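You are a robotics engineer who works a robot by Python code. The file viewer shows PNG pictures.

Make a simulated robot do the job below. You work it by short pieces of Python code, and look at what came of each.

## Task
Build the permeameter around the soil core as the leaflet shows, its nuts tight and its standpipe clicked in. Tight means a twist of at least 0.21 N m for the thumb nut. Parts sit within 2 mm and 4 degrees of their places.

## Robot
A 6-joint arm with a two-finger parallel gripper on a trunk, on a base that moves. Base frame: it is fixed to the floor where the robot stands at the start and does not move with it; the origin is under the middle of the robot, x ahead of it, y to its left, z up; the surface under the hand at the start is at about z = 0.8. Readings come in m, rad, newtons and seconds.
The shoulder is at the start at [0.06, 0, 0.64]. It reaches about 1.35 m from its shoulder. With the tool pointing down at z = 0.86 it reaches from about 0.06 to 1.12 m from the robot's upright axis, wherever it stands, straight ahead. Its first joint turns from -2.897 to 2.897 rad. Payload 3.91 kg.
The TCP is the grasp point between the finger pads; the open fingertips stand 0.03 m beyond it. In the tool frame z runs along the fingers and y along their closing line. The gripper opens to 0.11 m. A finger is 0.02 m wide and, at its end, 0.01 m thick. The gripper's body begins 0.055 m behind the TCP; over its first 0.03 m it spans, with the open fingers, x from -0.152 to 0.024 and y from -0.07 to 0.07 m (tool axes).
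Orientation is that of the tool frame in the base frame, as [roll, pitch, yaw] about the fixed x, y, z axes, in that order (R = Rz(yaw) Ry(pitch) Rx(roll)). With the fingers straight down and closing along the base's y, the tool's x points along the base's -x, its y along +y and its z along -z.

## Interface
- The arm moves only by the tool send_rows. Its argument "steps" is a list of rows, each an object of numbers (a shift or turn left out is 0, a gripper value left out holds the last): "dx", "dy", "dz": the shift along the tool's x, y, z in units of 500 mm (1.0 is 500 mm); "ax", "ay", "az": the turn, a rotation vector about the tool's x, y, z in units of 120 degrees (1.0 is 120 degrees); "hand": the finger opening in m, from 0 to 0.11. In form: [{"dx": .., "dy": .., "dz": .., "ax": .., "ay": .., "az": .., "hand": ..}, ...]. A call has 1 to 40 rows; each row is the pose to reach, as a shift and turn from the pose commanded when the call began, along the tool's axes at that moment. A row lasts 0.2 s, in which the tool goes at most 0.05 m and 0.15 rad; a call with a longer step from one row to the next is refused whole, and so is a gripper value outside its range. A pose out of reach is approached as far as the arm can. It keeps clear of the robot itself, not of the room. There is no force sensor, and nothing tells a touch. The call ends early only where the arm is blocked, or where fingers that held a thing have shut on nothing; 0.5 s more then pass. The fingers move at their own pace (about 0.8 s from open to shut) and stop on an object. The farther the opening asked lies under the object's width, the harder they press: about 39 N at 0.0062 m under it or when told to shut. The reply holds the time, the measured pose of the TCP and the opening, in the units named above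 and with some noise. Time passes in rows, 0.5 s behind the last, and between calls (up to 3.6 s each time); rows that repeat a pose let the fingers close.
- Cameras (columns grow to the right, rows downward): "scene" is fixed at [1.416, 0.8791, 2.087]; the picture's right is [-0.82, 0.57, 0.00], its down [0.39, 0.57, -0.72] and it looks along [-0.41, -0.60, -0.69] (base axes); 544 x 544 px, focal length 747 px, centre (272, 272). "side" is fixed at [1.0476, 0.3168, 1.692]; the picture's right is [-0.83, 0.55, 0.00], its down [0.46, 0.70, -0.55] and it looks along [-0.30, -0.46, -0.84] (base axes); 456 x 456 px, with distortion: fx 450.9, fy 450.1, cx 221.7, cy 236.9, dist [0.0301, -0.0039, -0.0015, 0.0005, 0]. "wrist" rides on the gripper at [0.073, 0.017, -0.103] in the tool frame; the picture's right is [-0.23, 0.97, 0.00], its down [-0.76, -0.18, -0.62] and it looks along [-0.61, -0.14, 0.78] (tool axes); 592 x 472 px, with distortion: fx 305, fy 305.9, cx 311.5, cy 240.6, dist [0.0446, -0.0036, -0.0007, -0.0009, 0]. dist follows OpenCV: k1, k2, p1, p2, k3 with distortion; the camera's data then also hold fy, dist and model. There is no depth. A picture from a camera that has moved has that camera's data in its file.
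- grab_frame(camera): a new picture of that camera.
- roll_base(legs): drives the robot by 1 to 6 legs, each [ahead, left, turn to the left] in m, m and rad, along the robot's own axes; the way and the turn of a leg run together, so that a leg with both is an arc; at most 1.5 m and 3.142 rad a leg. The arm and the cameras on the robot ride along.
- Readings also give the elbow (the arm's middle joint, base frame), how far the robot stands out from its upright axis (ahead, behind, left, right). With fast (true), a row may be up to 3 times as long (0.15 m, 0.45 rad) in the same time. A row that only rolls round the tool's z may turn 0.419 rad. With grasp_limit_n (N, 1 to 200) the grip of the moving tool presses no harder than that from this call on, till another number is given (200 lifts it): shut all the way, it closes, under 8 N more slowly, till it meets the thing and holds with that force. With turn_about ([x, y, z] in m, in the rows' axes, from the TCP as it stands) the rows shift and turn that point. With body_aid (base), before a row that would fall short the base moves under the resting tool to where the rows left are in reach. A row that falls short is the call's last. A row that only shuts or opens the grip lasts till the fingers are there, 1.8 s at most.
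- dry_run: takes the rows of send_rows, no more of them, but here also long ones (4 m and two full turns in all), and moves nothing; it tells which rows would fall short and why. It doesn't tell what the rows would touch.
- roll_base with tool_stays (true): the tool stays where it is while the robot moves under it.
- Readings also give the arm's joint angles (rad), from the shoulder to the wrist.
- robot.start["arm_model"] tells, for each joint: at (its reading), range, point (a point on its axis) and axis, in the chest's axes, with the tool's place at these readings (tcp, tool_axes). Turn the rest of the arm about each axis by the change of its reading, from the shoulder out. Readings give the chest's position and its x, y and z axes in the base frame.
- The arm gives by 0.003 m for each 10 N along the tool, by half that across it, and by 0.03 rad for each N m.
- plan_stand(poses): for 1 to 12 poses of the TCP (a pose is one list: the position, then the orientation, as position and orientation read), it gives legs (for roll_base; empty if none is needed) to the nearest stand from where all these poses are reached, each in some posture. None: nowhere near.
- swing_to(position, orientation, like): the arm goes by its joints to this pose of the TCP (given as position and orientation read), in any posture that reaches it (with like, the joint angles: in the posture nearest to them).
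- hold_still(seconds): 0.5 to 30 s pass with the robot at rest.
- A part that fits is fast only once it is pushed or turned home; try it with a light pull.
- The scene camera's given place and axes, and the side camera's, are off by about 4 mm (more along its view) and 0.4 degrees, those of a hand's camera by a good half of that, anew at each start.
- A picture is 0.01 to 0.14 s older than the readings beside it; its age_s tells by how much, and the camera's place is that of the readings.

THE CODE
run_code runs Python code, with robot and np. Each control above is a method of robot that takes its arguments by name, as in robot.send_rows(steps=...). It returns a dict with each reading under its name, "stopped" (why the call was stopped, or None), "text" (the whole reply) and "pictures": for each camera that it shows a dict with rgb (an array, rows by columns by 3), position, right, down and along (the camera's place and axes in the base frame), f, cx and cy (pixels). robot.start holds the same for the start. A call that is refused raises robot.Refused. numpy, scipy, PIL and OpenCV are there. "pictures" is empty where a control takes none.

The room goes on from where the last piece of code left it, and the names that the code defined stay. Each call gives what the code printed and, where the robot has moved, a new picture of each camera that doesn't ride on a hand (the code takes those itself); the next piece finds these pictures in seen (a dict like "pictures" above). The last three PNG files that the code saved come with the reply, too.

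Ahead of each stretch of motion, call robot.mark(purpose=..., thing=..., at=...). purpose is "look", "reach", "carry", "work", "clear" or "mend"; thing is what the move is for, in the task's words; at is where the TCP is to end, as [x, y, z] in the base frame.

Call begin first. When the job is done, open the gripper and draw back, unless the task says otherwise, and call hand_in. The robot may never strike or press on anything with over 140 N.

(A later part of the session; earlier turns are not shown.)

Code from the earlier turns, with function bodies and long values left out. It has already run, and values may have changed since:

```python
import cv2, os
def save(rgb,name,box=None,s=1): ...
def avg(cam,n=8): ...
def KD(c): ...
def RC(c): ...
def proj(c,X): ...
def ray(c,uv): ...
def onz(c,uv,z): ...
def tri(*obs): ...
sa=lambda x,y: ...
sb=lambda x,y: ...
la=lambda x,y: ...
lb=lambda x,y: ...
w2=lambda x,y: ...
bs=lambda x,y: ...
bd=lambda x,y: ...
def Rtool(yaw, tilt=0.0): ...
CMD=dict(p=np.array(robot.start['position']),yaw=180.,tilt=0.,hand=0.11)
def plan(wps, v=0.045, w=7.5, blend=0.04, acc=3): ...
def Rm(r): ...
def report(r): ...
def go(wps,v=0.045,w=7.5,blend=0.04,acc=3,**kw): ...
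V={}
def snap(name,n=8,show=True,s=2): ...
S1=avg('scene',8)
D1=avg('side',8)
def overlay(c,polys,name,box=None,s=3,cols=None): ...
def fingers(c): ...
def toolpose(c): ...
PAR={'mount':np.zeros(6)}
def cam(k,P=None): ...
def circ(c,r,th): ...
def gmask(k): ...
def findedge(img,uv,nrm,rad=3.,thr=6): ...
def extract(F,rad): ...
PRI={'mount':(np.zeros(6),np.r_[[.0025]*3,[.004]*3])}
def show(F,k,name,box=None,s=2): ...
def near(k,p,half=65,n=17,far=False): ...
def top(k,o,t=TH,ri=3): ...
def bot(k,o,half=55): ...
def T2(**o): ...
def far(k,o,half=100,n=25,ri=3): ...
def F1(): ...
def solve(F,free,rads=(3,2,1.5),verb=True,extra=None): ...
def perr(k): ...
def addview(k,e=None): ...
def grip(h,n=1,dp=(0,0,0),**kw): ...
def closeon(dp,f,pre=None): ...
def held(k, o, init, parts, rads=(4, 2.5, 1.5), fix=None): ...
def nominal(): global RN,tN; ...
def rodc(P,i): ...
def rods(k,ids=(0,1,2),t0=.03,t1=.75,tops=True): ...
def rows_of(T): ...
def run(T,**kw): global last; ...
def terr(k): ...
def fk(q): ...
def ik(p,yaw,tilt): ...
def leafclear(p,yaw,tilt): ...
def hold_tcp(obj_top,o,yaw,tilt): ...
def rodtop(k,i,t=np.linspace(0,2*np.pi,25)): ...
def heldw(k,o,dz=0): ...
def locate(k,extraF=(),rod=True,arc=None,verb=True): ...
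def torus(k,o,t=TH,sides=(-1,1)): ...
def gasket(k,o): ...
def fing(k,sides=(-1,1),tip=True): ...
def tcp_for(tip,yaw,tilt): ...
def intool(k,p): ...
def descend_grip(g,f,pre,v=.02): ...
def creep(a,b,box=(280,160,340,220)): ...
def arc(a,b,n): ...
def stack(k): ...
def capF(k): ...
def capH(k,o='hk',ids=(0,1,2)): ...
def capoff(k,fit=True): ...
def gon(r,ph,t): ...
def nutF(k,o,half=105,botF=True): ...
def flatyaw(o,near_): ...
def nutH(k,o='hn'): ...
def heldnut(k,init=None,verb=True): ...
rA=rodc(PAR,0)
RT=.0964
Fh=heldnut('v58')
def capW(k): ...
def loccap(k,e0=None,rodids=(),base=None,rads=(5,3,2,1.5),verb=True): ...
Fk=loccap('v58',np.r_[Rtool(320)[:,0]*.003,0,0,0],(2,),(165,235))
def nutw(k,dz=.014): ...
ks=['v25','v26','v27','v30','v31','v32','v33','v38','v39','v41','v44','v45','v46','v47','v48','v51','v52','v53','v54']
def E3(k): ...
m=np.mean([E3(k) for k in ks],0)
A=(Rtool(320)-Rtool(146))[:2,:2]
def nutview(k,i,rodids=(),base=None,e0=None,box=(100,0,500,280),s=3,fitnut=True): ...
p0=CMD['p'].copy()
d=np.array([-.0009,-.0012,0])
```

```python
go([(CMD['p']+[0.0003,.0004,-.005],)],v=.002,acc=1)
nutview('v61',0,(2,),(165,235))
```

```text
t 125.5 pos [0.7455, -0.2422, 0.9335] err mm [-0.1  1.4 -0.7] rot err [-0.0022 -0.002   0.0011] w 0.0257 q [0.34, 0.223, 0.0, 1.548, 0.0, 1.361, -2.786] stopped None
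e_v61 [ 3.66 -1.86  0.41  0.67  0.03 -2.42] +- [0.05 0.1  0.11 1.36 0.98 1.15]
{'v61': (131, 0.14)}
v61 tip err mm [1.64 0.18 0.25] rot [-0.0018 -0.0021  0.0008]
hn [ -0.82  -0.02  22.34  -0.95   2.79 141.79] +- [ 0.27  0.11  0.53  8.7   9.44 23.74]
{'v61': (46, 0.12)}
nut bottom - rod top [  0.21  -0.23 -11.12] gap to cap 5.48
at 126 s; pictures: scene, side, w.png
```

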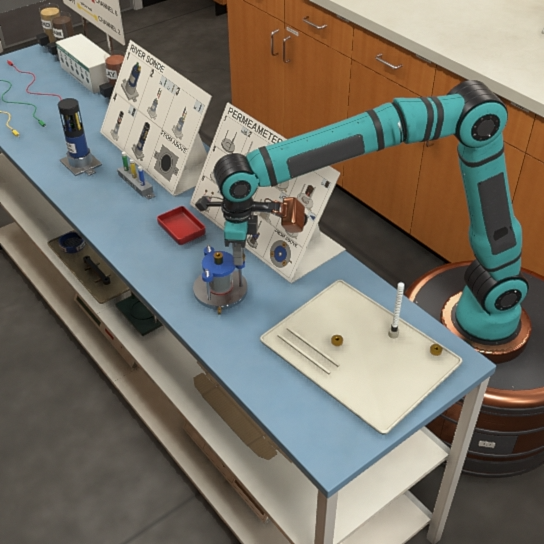

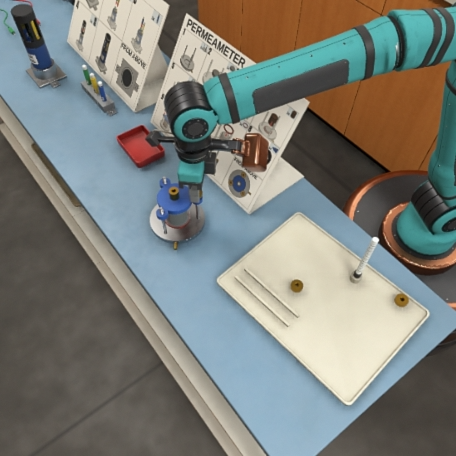

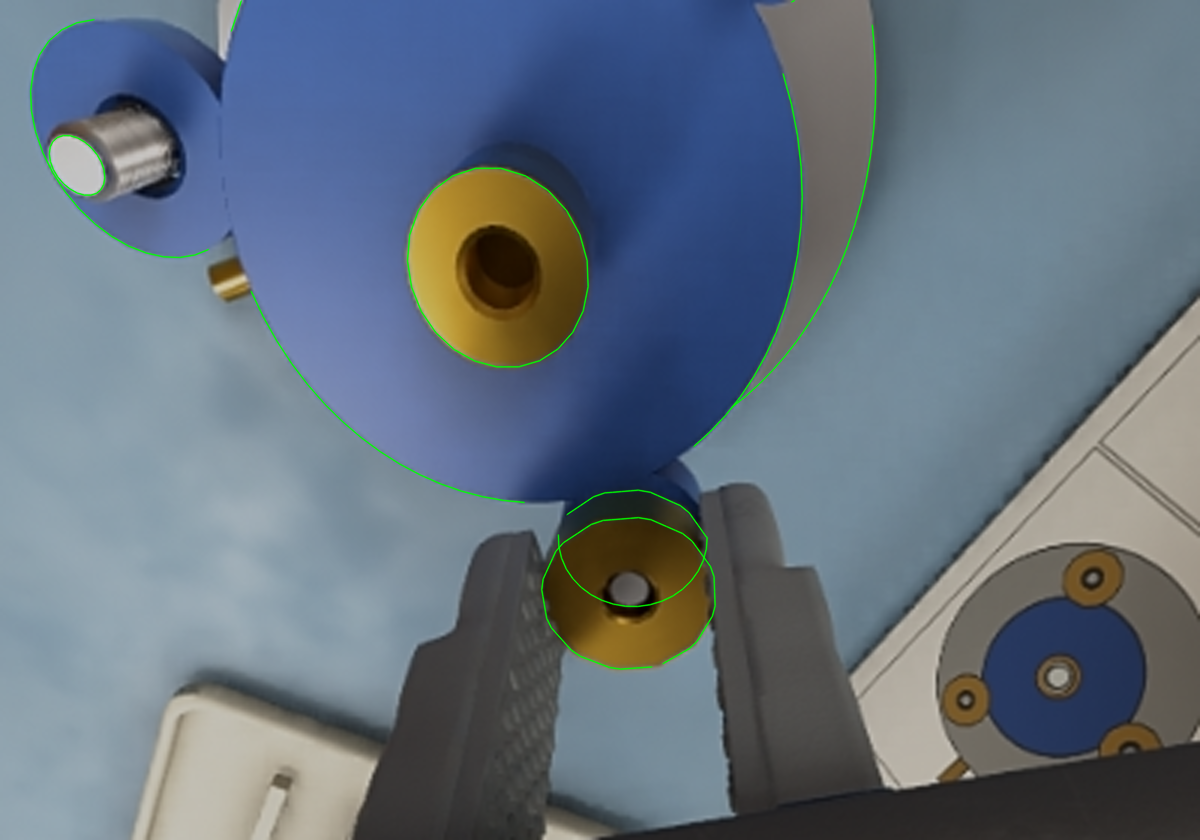

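```python
def spin_rows(yaw,dz,w=22.,hand=None,q0=None,dxy=(0,0),acc=2):
    q0=np.r_[CMD['p'],CMD['yaw'],0,CMD['hand']] if q0 is None else q0; n=1
    while True:
        k=np.arange(n); sp=np.minimum(1,np.minimum(k+1,n-k)/acc)
        if sp.sum()*w>=abs(yaw-q0[3]): break
        n+=1
    u=np.cumsum(sp)/sp.sum(); T=q0+np.outer(u,[dxy[0],dxy[1],dz,yaw-q0[3],0,0])
    if hand is not None: T[:,5]=hand
    return T
robot.mark(purpose='work',thing='thumb nut',at=(CMD['p']-[0,0,.0055]).tolist())
T=spin_rows(140,-.0012)
try: run(T)
except robot.Refused as ex: print('refused',ex); run(T,fast=True)
nutview('v62',0,(1,2),(90,200))
```

```text
t 128.0 pos [0.7456, -0.2411, 0.9339] err mm [-0.   2.5  0.9] rot err [ 0.0017  0.0011 -0.0035] w 0.0257 q [0.34, 0.225, 0.0, 1.548, 0.002, 1.367, 0.361] stopped None
e_v62 [ 0.59 -0.79  0.27 -0.35  0.64 -0.35] +- [0.3  0.37 0.4  2.66 2.45 2.78]
{'v62': (28, 0.11)}
v62 tip err mm [0.17 1.66 0.6 ] rot [ 0.002   0.0032 -0.0033]
hn [ -0.51   0.1   21.56   0.2    0.53 134.99] +- [ 0.23  0.11  0.45  8.51  8.34 20.84]
{'v62': (49, 0.06)}
nut bottom - rod top [ -0.23   0.48 -11.19] gap to cap 5.41
at 128 s; pictures: scene, side, w.png
```

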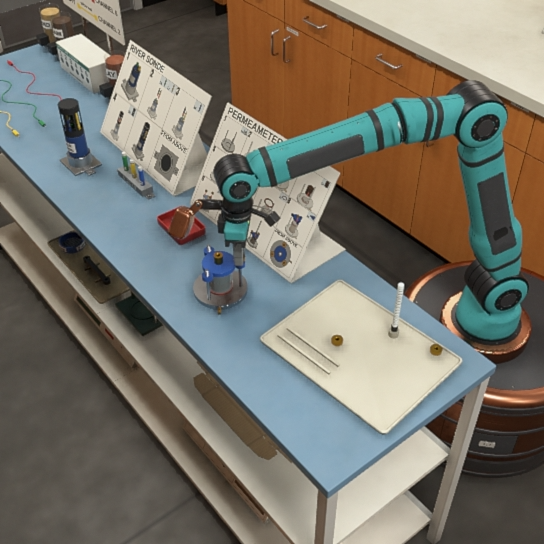

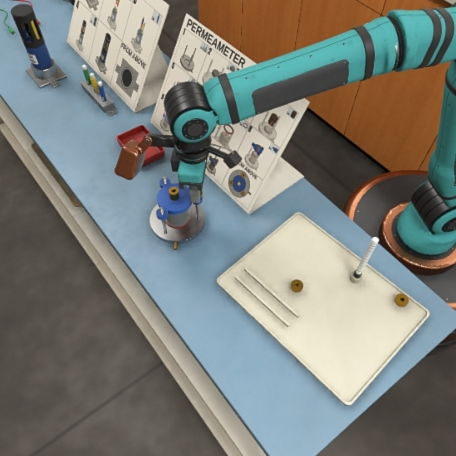

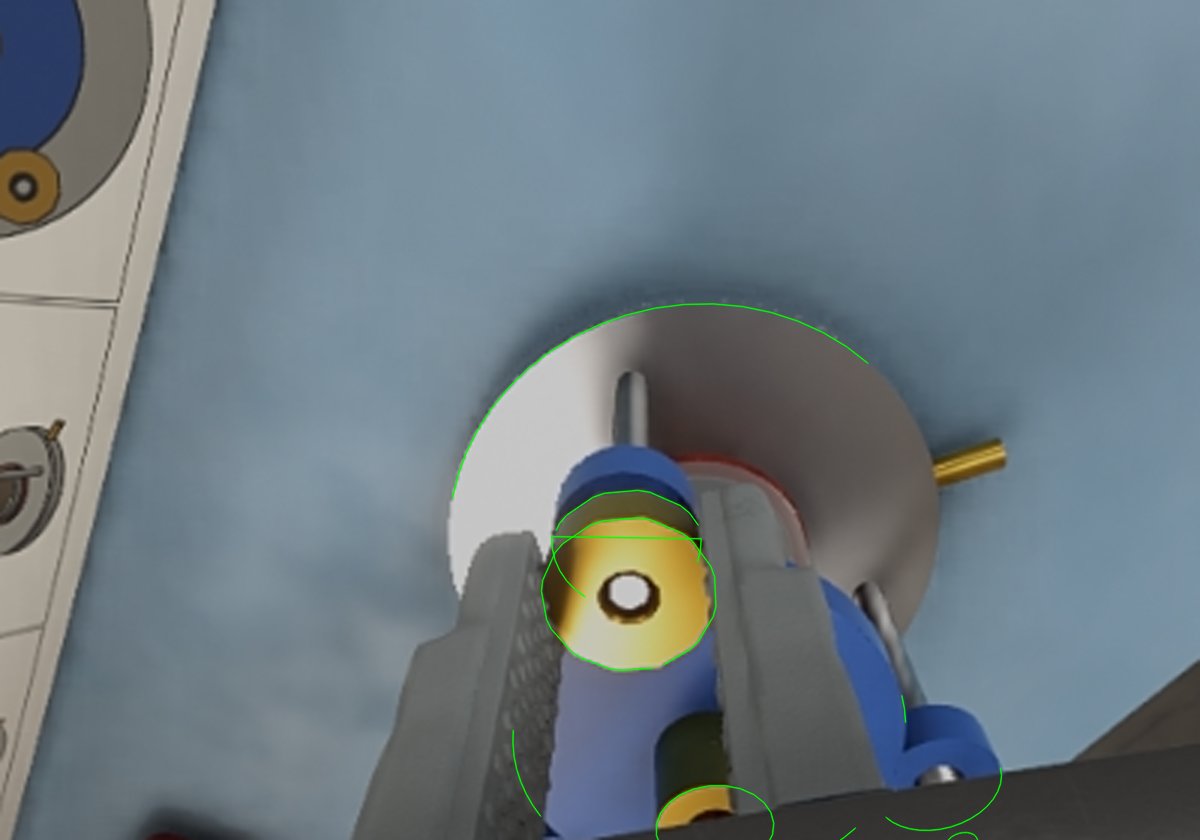

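```python
def roddepth(k,d0,name=None,refit=True):
    Fh=heldnut(k,verb=False) if refit else []
    PAR['rd']=np.array([d0,0.]); PRI['rd']=(PAR['rd'].copy(),np.array([.003,.0005]))
    def fn(P,c,t): return c['tp']+(circ([0,P['rd'][1],P['rd'][0]],.00298,t)+P['hn'][:3])@c['tR'].T
    Fr=[(k,fn,arc(80,310,24),False)]; solve(Fr,['rd'],(2,1.5,1.2),False); print(k,'rod top below nut top, mm',(PAR['rd']*1e3).round(2),'nut',(PAR['hn']*1e3).round(2))
    if name: show(Fh+Fr,k,name,(270,150,350,235),10)
    return PAR['rd'][0]
roddepth('v61',.003,'a.png'); roddepth('v62',.002,'b.png')
```

```text
v61 rod top below nut top, mm [2.4  0.03] nut [ -0.86   0.    22.43  -0.09   1.54 139.51]
v62 rod top below nut top, mm [ 1.86 -0.  ] nut [ -0.52   0.1   21.59   0.59  -0.05 135.81]
at 128 s; pictures: a.png, b.png
```

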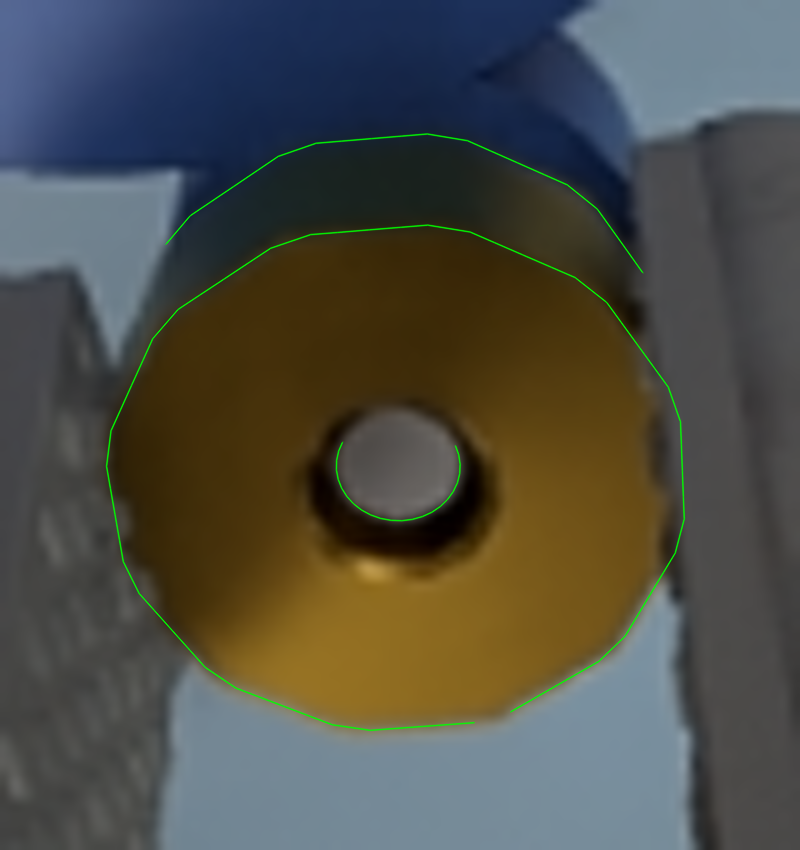

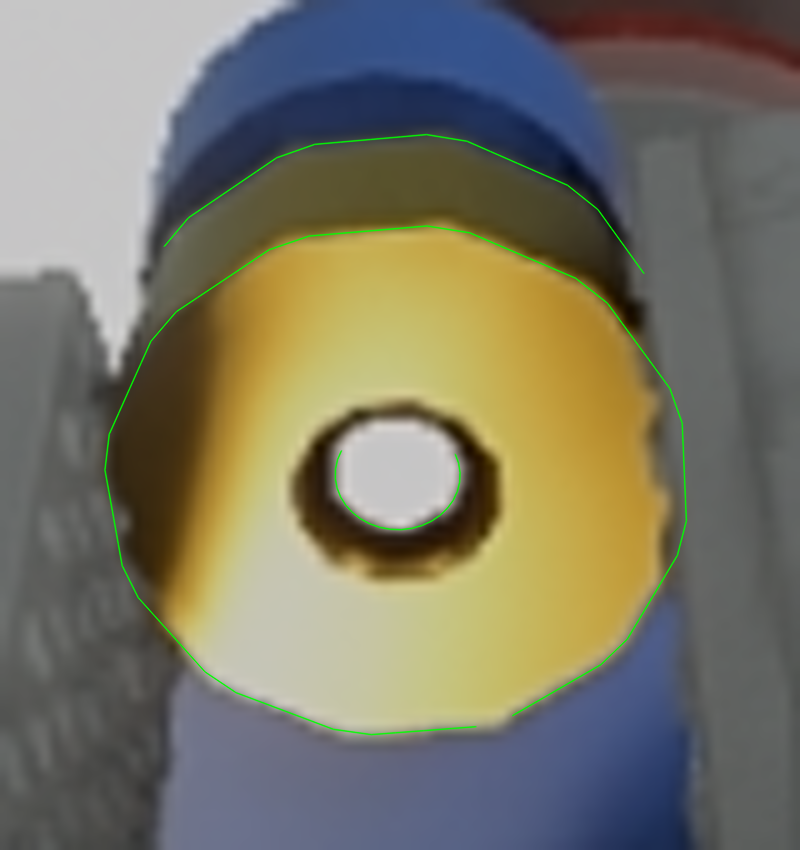

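```python
PITCH=.00125
def regrip_rows(yaw,q0=None,dz=0,dxy=(0,0)):
    q=(np.r_[CMD['p'],CMD['yaw'],0,0] if q0 is None else q0).copy(); q[5]=.036
    T=spin_rows(yaw,dz,23.5,q0=q,dxy=dxy); e=T[-1].copy(); e[5]=0
    return np.r_[[q],T,[e]]
def stroke(y0,y1,f=12,dz=0,dxy=(0,0)):
    A=regrip_rows(y0,dz=dz,dxy=dxy); B=spin_rows(y1,-PITCH*(y0-y1)/360,23.5,q0=A[-1]); return run(np.r_[A,B],grasp_limit_n=f)
run(spin_rows(-7,-.0003))
snap('v63',show=False); roddepth('v63',.0013,'a.png')
stroke(323,-7)
snap('v64',show=False); roddepth('v64',.0002,'b.png'); save(V['v64']['rgb'],'w.png',s=2)
```

```text
t 130.2 pos [0.7464, -0.2413, 0.9333] err mm [0.8 2.3 0.6] rot err [-0.0027 -0.0007 -0.0018] w 0.0253 q [0.339, 0.225, 0.0, 1.55, 0.0, 1.361, 2.927] stopped None
v63 rod top below nut top, mm [1.35 0.01] nut [ -0.66   0.02  21.99   1.97   4.86 128.84]
t 138.7 pos [0.7452, -0.2423, 0.9311] err mm [-0.4  1.3 -0.4] rot err [-0.0012 -0.0049 -0.0048] w 0.0254 q [0.339, 0.223, 0.0, 1.555, 0.002, 1.354, 2.929] stopped None
v64 rod top below nut top, mm [ 0.17 -0.07] nut [ -0.39   0.08  21.13   3.37   1.75 347.04]
at 139 s; pictures: scene, side, a.png, b.png, w.png
```

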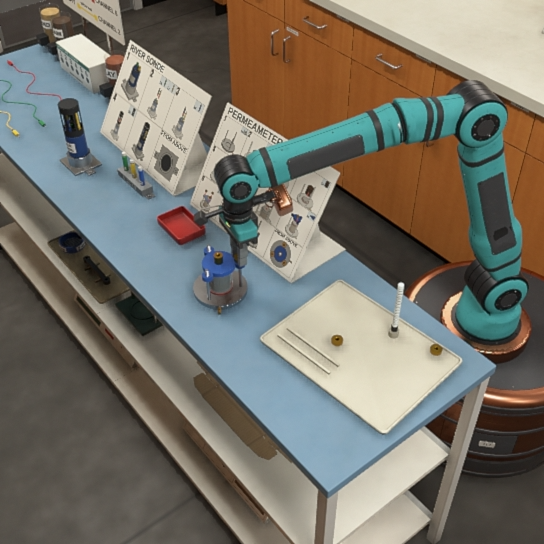

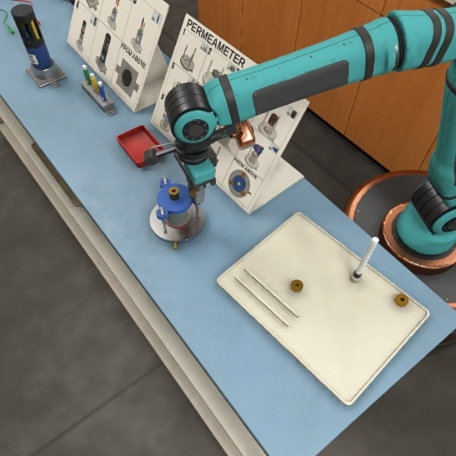

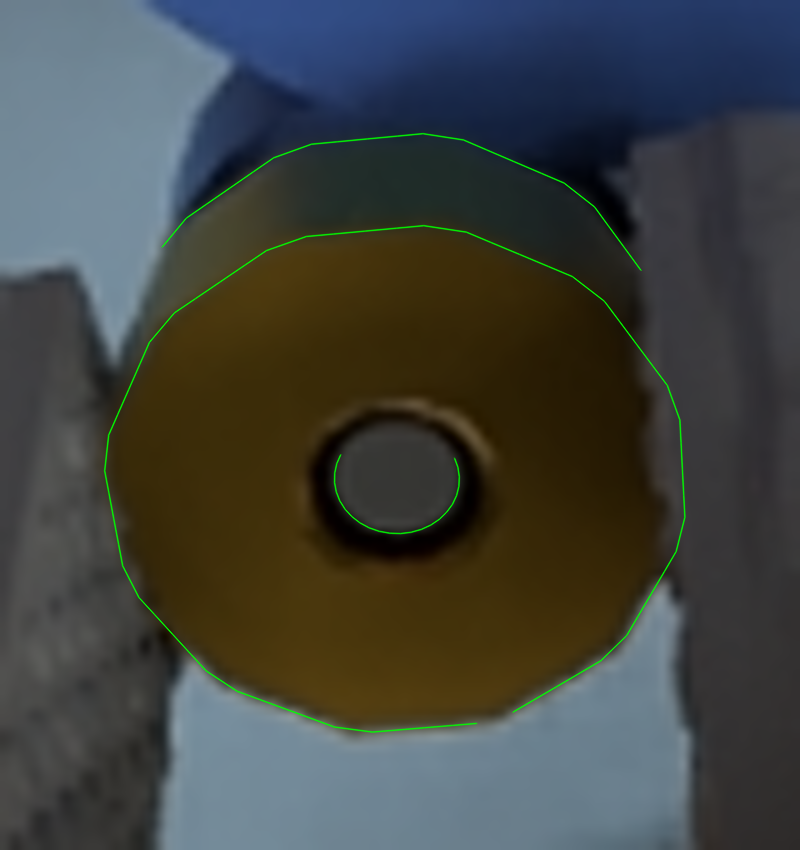

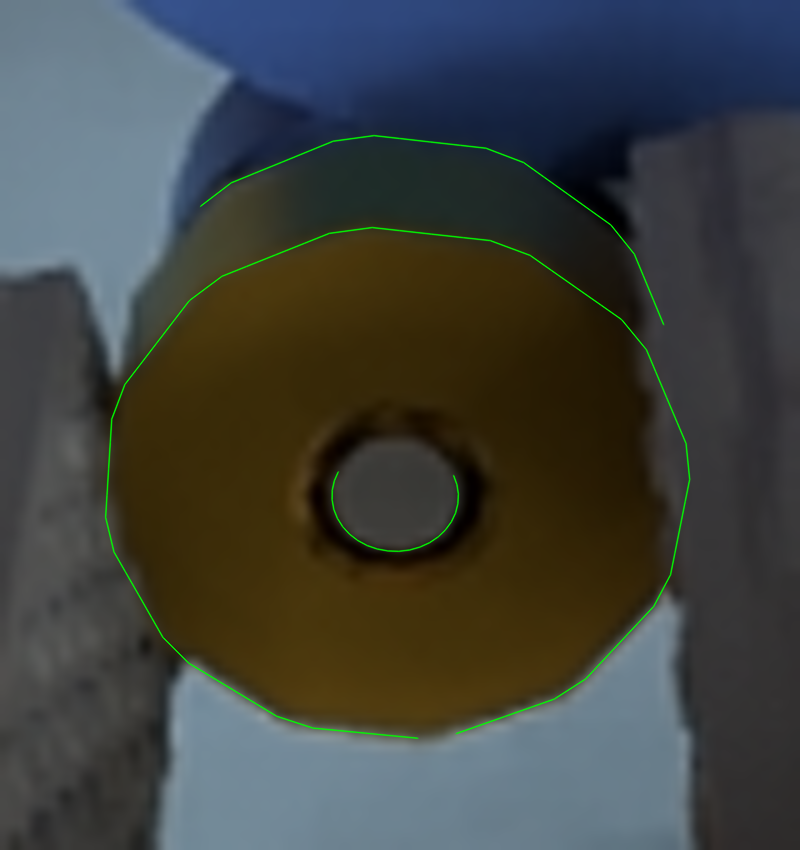

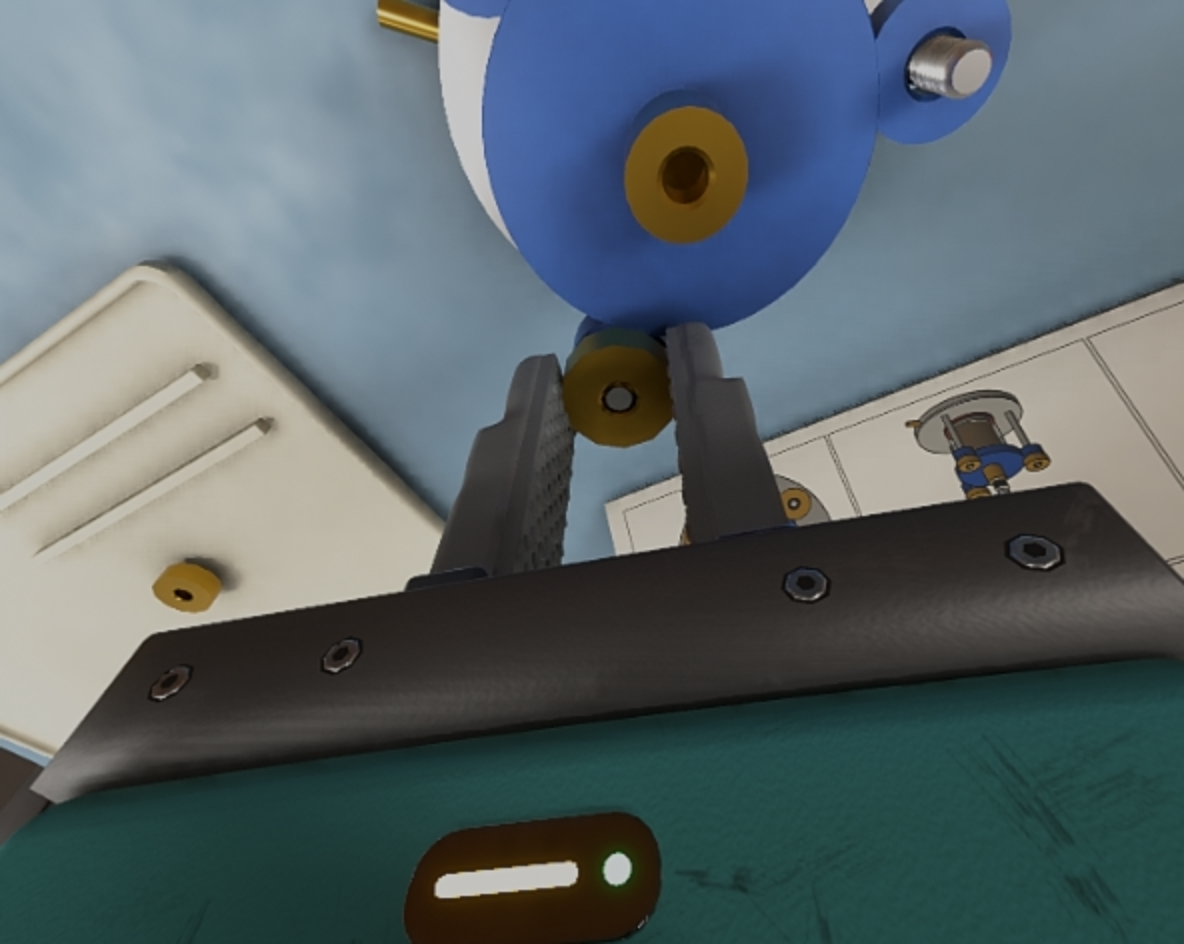

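```python
Fk=loccap('v64',np.r_[Rtool(-7)[:,0]*.002,0,0,0],(1,),(40,85)); print(nutw('v64',0)-rA, nutw('v64')[2]-PAR['cap2'][2])
stroke(323,-7,dz=.0004)
snap('v65',show=False); roddepth('v65',-.001,'b.png')
Fk=loccap('v65',np.r_[Rtool(-7)[:,0]*.002,0,0,0],(1,),(40,85)); print(nutw('v65',0)-rA, nutw('v65')[2]-PAR['cap2'][2]); show(Fk,'v65','w.png',(0,0,592,330),2)
```

```text
e_v64 [ 3.55  0.13  0.28  1.59  0.08 -2.22] +- [0.08 0.07 0.11 1.06 1.53 1.03]
{'v64': (119, 0.14)}
v64 tip err mm [ 1.71  0.86 -0.2 ] rot [-0.0002 -0.0022 -0.0074]
[ 0.0005 -0.0001  0.0974] 0.003597079883507659
t 147.2 pos [0.7435, -0.2429, 0.9304] err mm [-2.1  0.7 -0.4] rot err [-0.003  -0.0026 -0.0088] w 0.0255 q [0.339, 0.225, 0.0, 1.555, -0.003, 1.356, 2.934] stopped None
v65 rod top below nut top, mm [-0.71 -0.  ] nut [  0.11   0.08  21.14   4.09   5.66 139.37]
e_v65 [ 2.44 -1.73 -0.06  1.43  1.27 -3.21] +- [0.08 0.07 0.12 1.09 1.65 1.05]
{'v65': (118, 0.18)}
v65 tip err mm [ 1.13  0.97 -0.77] rot [-0.0037  0.0006 -0.0116]
[ 0.0004 -0.      0.0961] 0.0022738393029506643
at 147 s; pictures: scene, side, b.png, w.png
```

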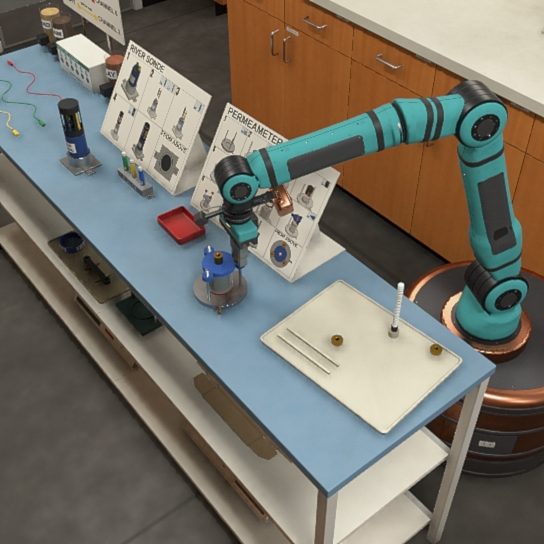

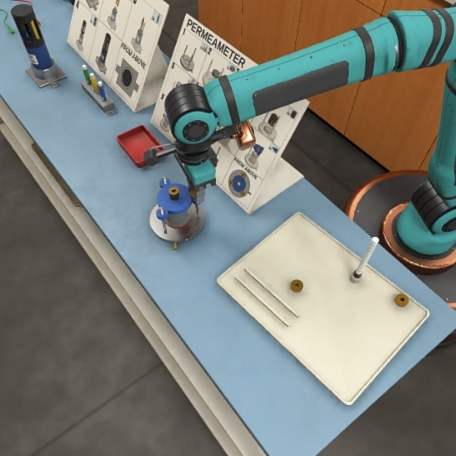

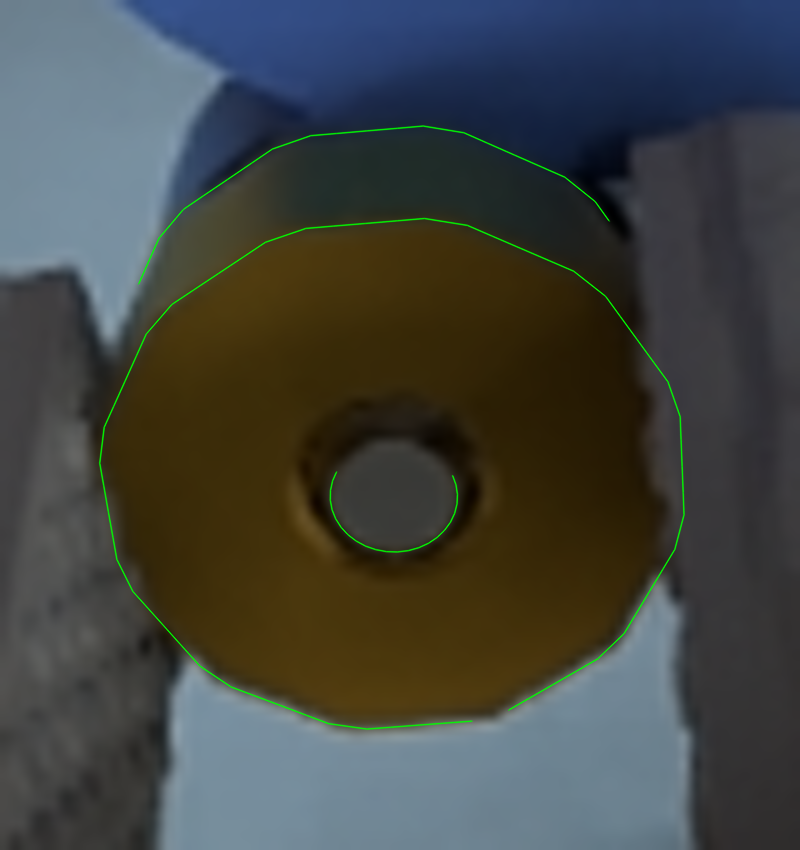

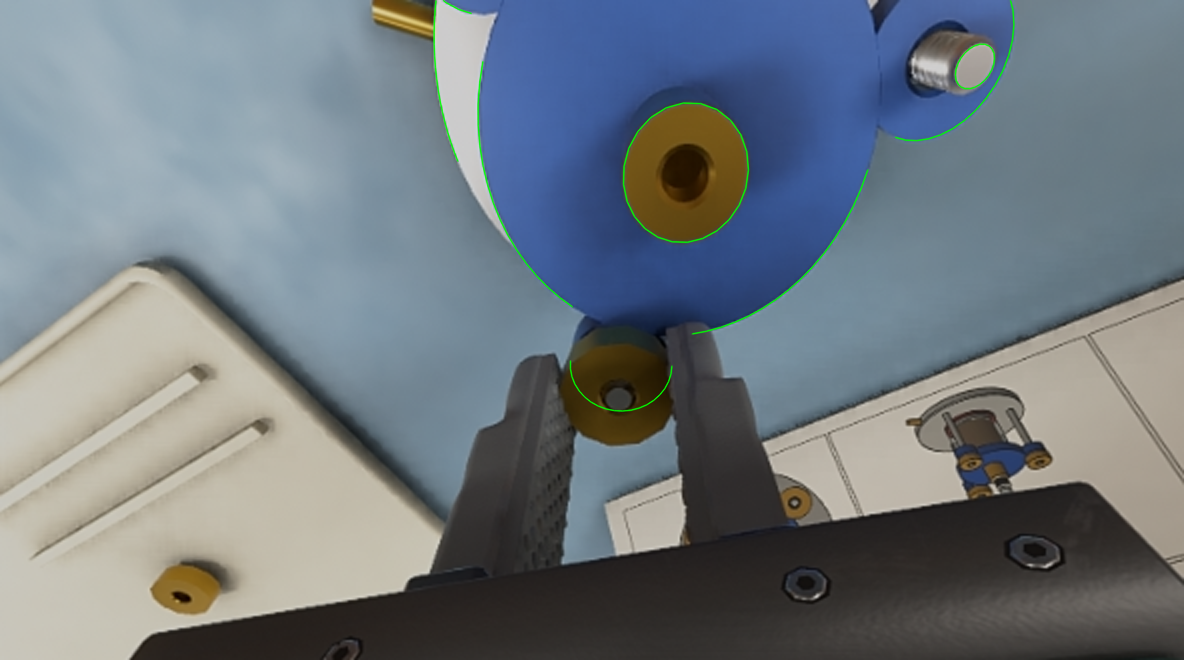

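```python
def basecheck():
    D=avg('side',4); f=lambda x:x[222:254,148:200].mean(2)
    print('base shift px',np.round(cv2.phaseCorrelate(f(D['rgb']),f(Dref['rgb']))[0],2),'diff',np.abs(f(D['rgb'])-f(Dref['rgb'])).mean().round(1))
Dref=avg('side',8)
stroke(323,140,dz=.0004)
snap('v66',show=False); roddepth('v66',-.0014,'a.png'); basecheck()
```

```text
t 154.5 pos [0.7436, -0.243, 0.9306] err mm [-2.   0.6  0. ] rot err [ 0.0025  0.0005 -0.0045] w 0.0255 q [0.34, 0.227, 0.0, 1.553, 0.003, 1.358, 0.36] stopped None
v66 rod top below nut top, mm [-1.36 -0.09] nut [  0.99   0.35  20.13   4.56   1.47 -92.88]
base shift px [ 0.01 -0.  ] diff 3.0
at 155 s; pictures: scene, side, a.png
```

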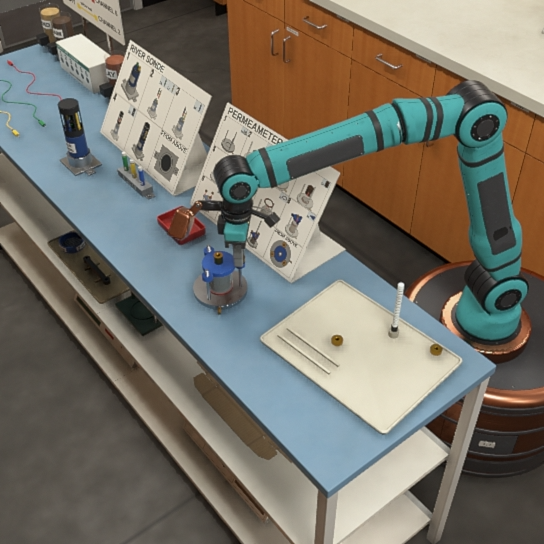

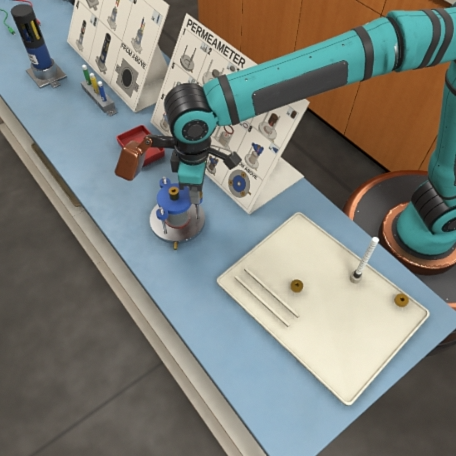

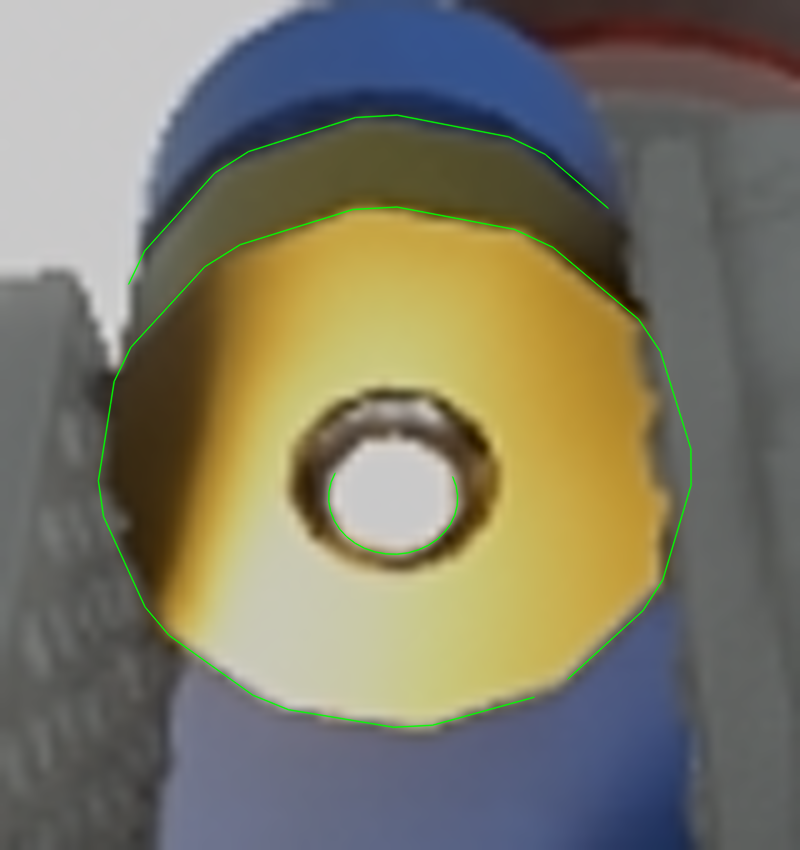

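```python
run(spin_rows(-7,-.0003))
snap('v67',show=False); roddepth('v67',-.0018,'a.png'); basecheck()
Fk=loccap('v67',np.r_[Rtool(-7)[:,0]*.002,0,0,0],(1,),(40,85)); print(nutw('v67',0)-rA, nutw('v67')[2]-PAR['cap2'][2]); show(Fk,'v67','w.png',(0,0,592,330),2)
```

```text
t 156.6 pos [0.7434, -0.2429, 0.93] err mm [-2.2  0.7 -0.3] rot err [-0.0021 -0.0038 -0.0018] w 0.0255 q [0.339, 0.223, 0.0, 1.559, 0.0, 1.351, 2.927] stopped None
v67 rod top below nut top, mm [-2.02  0.03] nut [  -0.03   -0.02   22.23    5.33   -1.25 -134.57]
base shift px [-0.05  0.04] diff 1.7
e_v67 [ 2.64 -2.4  -0.21 -0.02  1.42 -2.76] +- [0.08 0.07 0.11 1.04 1.6  1.1 ]
{'v67': (116, 0.15)}
v67 tip err mm [ 1.05  0.95 -0.7 ] rot [-0.0017 -0.0023 -0.0045]
[0.0002 0.0001 0.0945] 0.000711255667813715
at 157 s; pictures: scene, side, a.png, w.png
```

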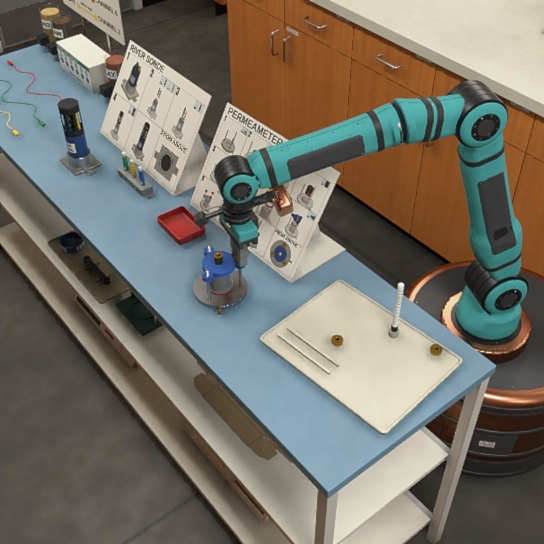

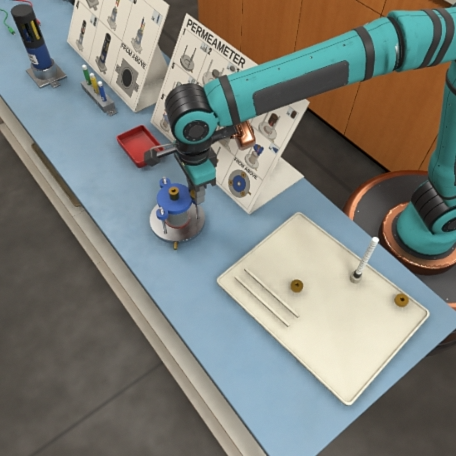

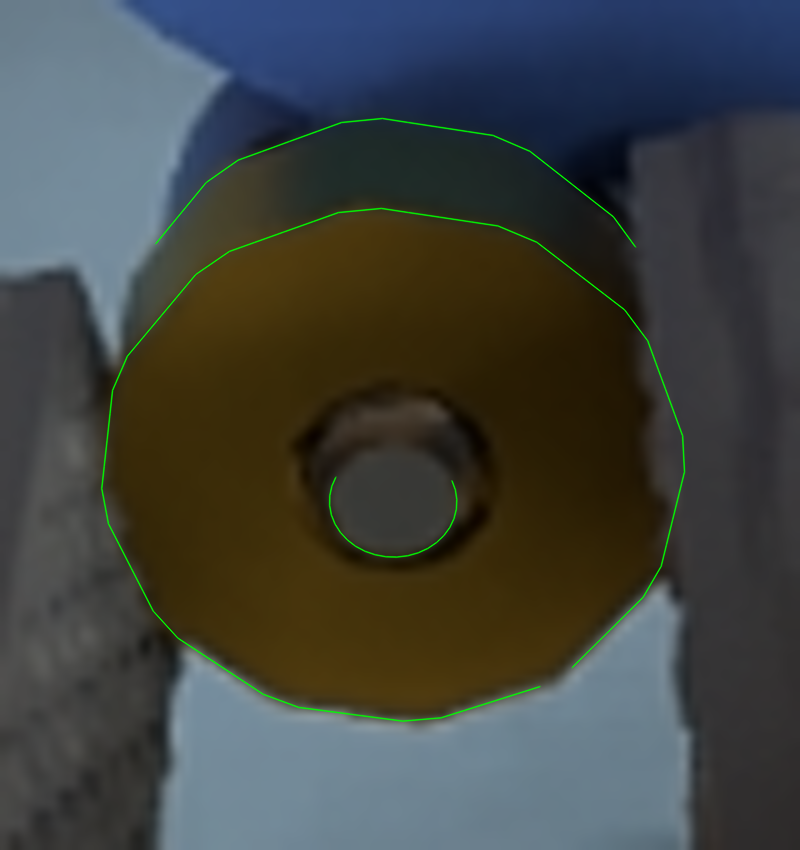

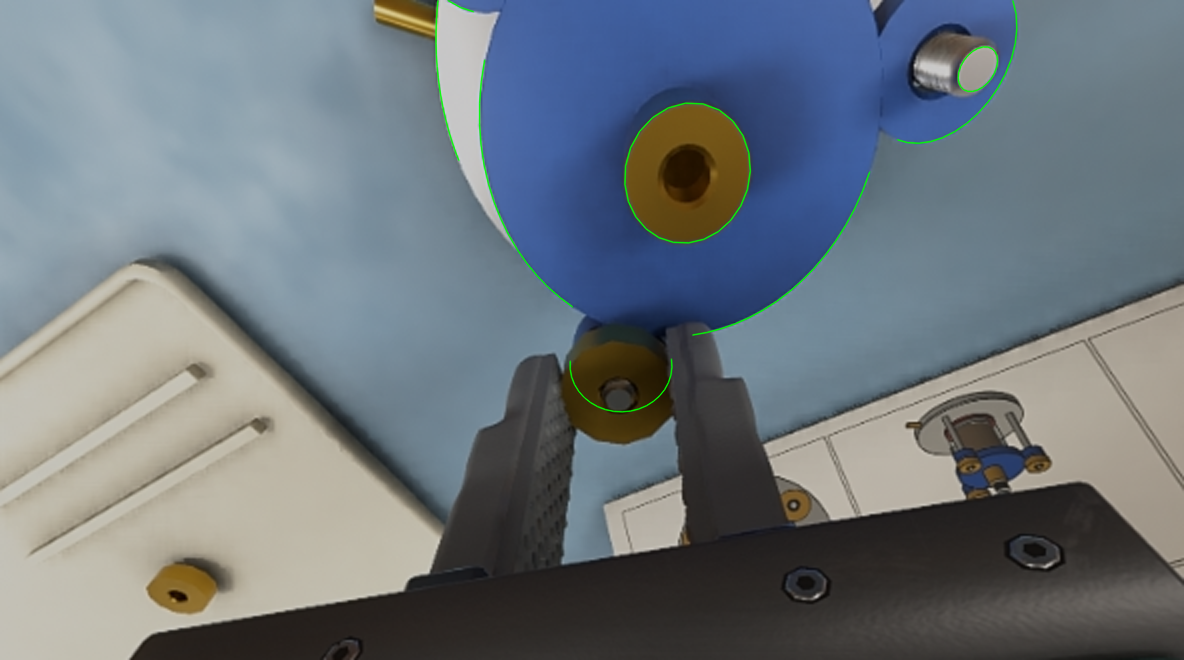

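```python
def phase(k,d0,name=None):
    best=[]; h0=PAR['hn'].copy()
    for ph in(-.175,0,.175):
        Fh=heldnut(k,np.r_[h0[:3],0,0,ph],False); O=extract(Fh,1.5); c=cam(k)
        r=np.concatenate([((proj(c,fn(PAR,c,t))-e)*nn).sum(1) for _,fn,t,e,nn in O]); best.append((np.mean(np.minimum(np.abs(r),.6)),PAR['hn'].copy()))
    s,h=min(best,key=lambda x:x[0]); h[5]=(h[5]+np.pi/12)%(np.pi/6)-np.pi/12; PAR['hn']=h; d=roddepth(k,d0,name)
    print('   phase in tool deg',np.degrees(PAR['hn'][5]).round(1),'world',((V[k]['cmd']['yaw']-np.degrees(PAR['hn'][5]))%30).round(1),'q6 lag',round(np.radians(180-V[k]['cmd']['yaw'])-V[k]['q'][0]-V[k]['q'][6],4)); return np.degrees(PAR['hn'][5]),d
run(regrip_rows(323,dz=.0002),grasp_limit_n=12)
snap('v68',show=False); phase('v68',-.002,'a.png')
run(spin_rows(248,-.0002,15))
snap('v69',show=False); phase('v69',-.0022,'b.png'); basecheck()
```

```text
t 161.6 pos [0.744, -0.2432, 0.9305] err mm [-1.6  0.4  0. ] rot err [-0.0025 -0.0006  0.0028] w 0.0271 q [0.339, 0.225, 0.0, 1.555, -0.002, 1.356, -2.836] stopped None
v68 rod top below nut top, mm [-1.9  -0.02] nut [  -0.74    0.     22.76   -0.68   -0.59 -132.93]
   phase in tool deg -7.6 world 0.6 q6 lag 0.0012
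t 163.3 pos [0.7452, -0.2428, 0.9302] err mm [-0.4  0.8 -0.1] rot err [-0.004   0.0034 -0.0052] w 0.0271 q [0.339, 0.227, 0.0, 1.553, -0.003, 1.36, -1.52] stopped None
v69 rod top below nut top, mm [-2.12 -0.08] nut [  -1.04    0.11   22.53    2.38   -0.86 -203.44]
   phase in tool deg -11.7 world 19.7 q6 lag -0.0058
base shift px [-0.01  0.01] diff 1.5
at 163 s; pictures: scene, side, a.png, b.png
```

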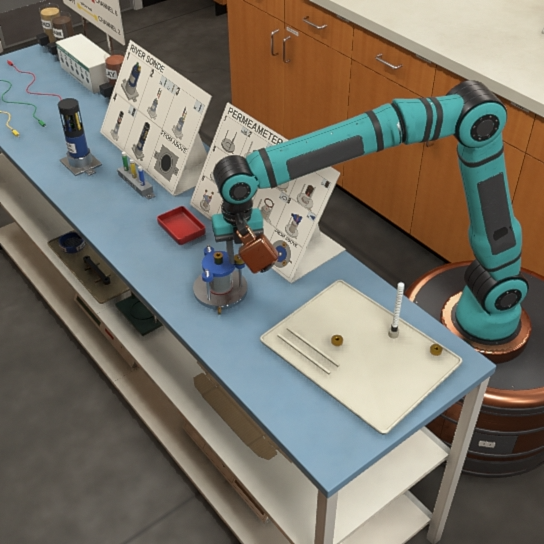

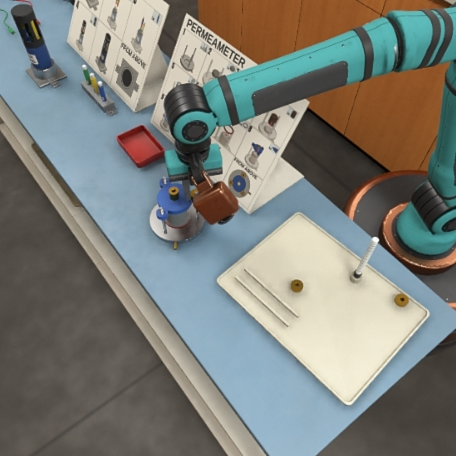

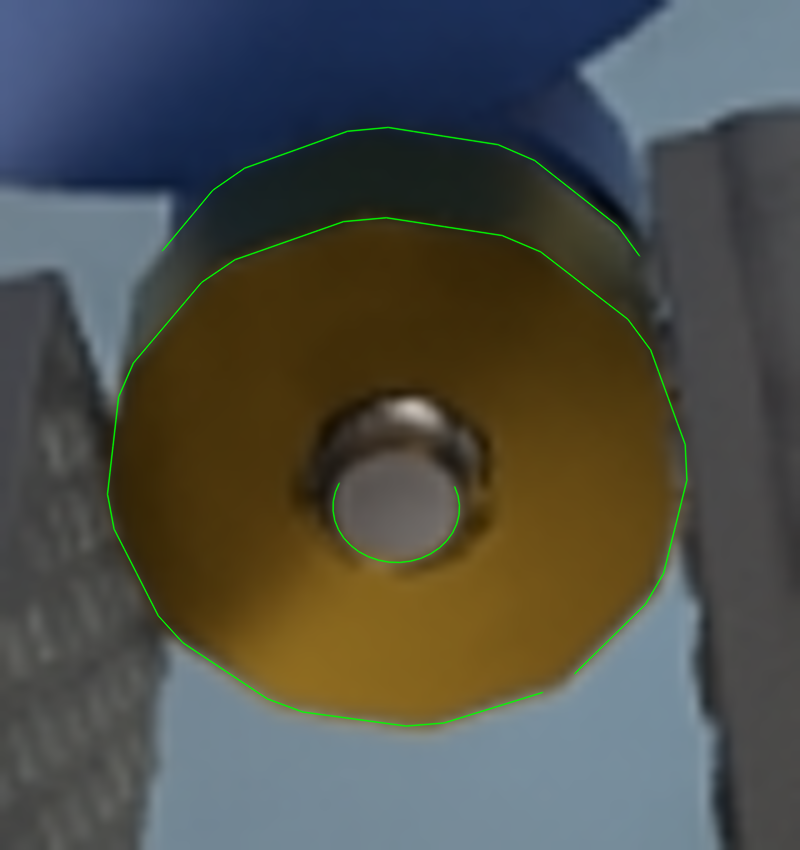

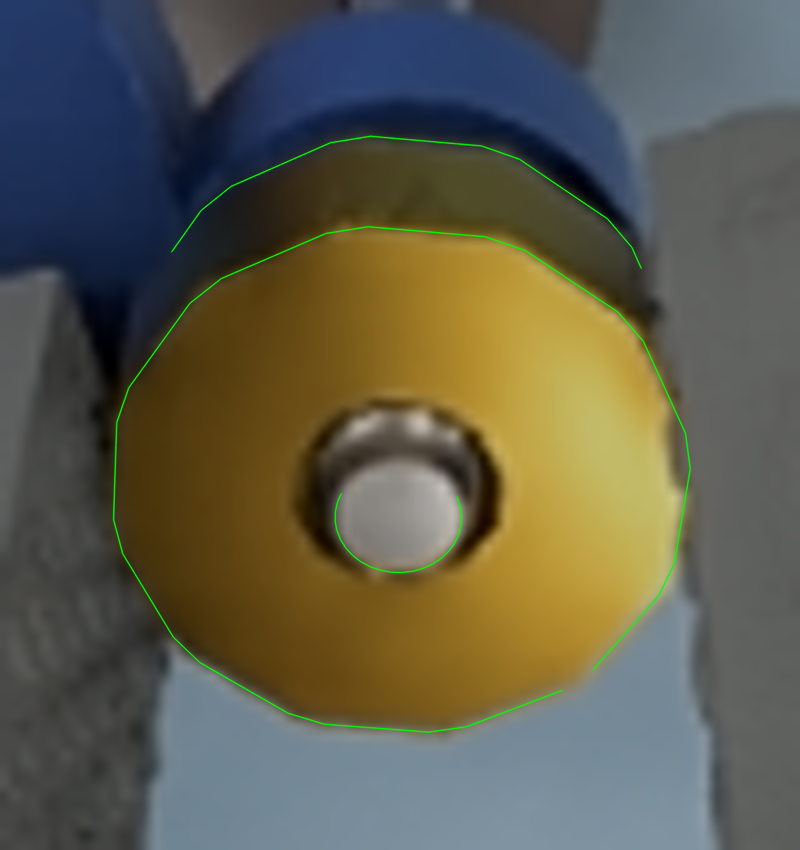

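```python
run(spin_rows(203,-.00015,12))
snap('v70',show=False); phase('v70',-.0023,'b.png'); basecheck()
```

```text
t 164.9 pos [0.7451, -0.2416, 0.9298] err mm [-0.5  2.  -0.3] rot err [-0.0005 -0.0002  0.0012] w 0.0253 q [0.339, 0.225, 0.0, 1.555, 0.0, 1.358, -0.742] stopped None
v70 rod top below nut top, mm [-2.21  0.04] nut [  0.39   0.06  22.26  -0.44  10.82 129.91]
   phase in tool deg 7.4 world 15.6 q6 lag 0.0016
base shift px [-0.23  0.16] diff 4.0
at 165 s; pictures: scene, side, b.png
```

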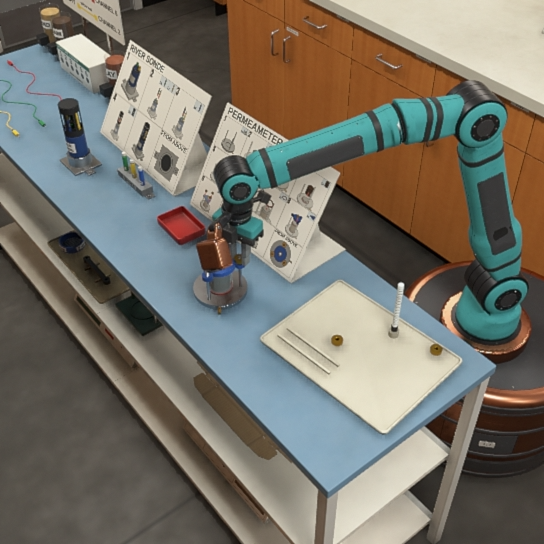

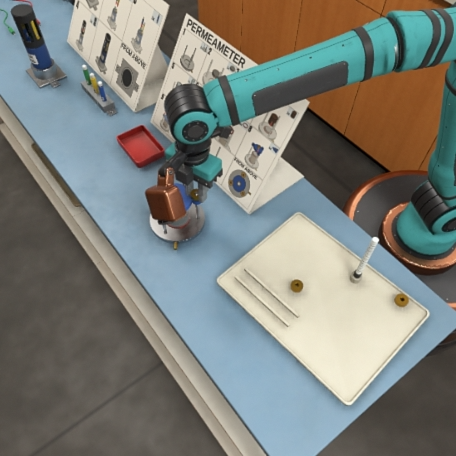

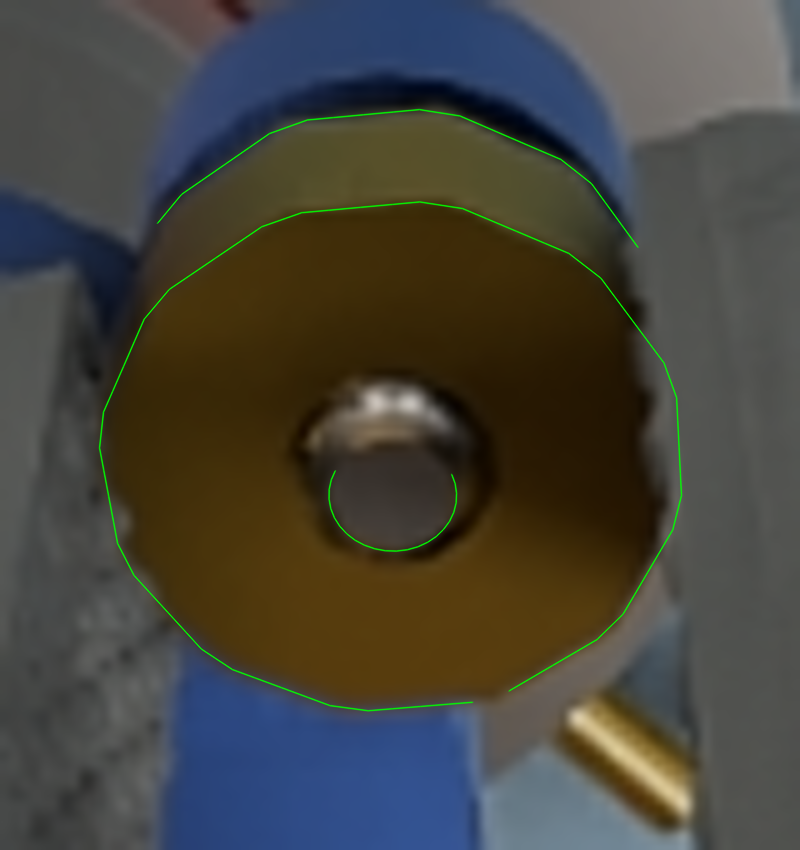

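```python
def nozzle(c,box):
    a=c['rgb'][box[1]:box[3],box[0]:box[2]]; w=np.clip(a[...,0]-a[...,2]-15,0,None); yy,xx=np.mgrid[box[1]:box[3],box[0]:box[2]]; return np.array([(w*xx).sum(),(w*yy).sum()])/w.sum()
def basecheck():
    print('outlet shift px',(nozzle(avg('side',4),(160,241,195,256))-nozzle(D1,(160,241,195,256))).round(2),(nozzle(avg('scene',4),(205,306,235,320))-nozzle(S1,(205,306,235,320))).round(2))
basecheck()
run(spin_rows(178,-.0001,9))
snap('v71',show=False); phase('v71',-.0023,'b.png'); basecheck()
```

```text
outlet shift px [-0.02  0.32] [0.09 0.19]
t 166.1 pos [0.7451, -0.2418, 0.9297] err mm [-0.5  1.8 -0.3] rot err [ 0.0026 -0.0011 -0.0027] w 0.0253 q [0.34, 0.225, 0.0, 1.555, 0.002, 1.356, -0.302] stopped None
v71 rod top below nut top, mm [-2.34  0.04] nut [  0.35   0.04  22.38   1.06  13.38 128.73]
   phase in tool deg 7.4 world 20.6 q6 lag -0.0031
outlet shift px [-0.02  0.32] [0.09 0.18]
at 166 s; pictures: scene, side, b.png
```

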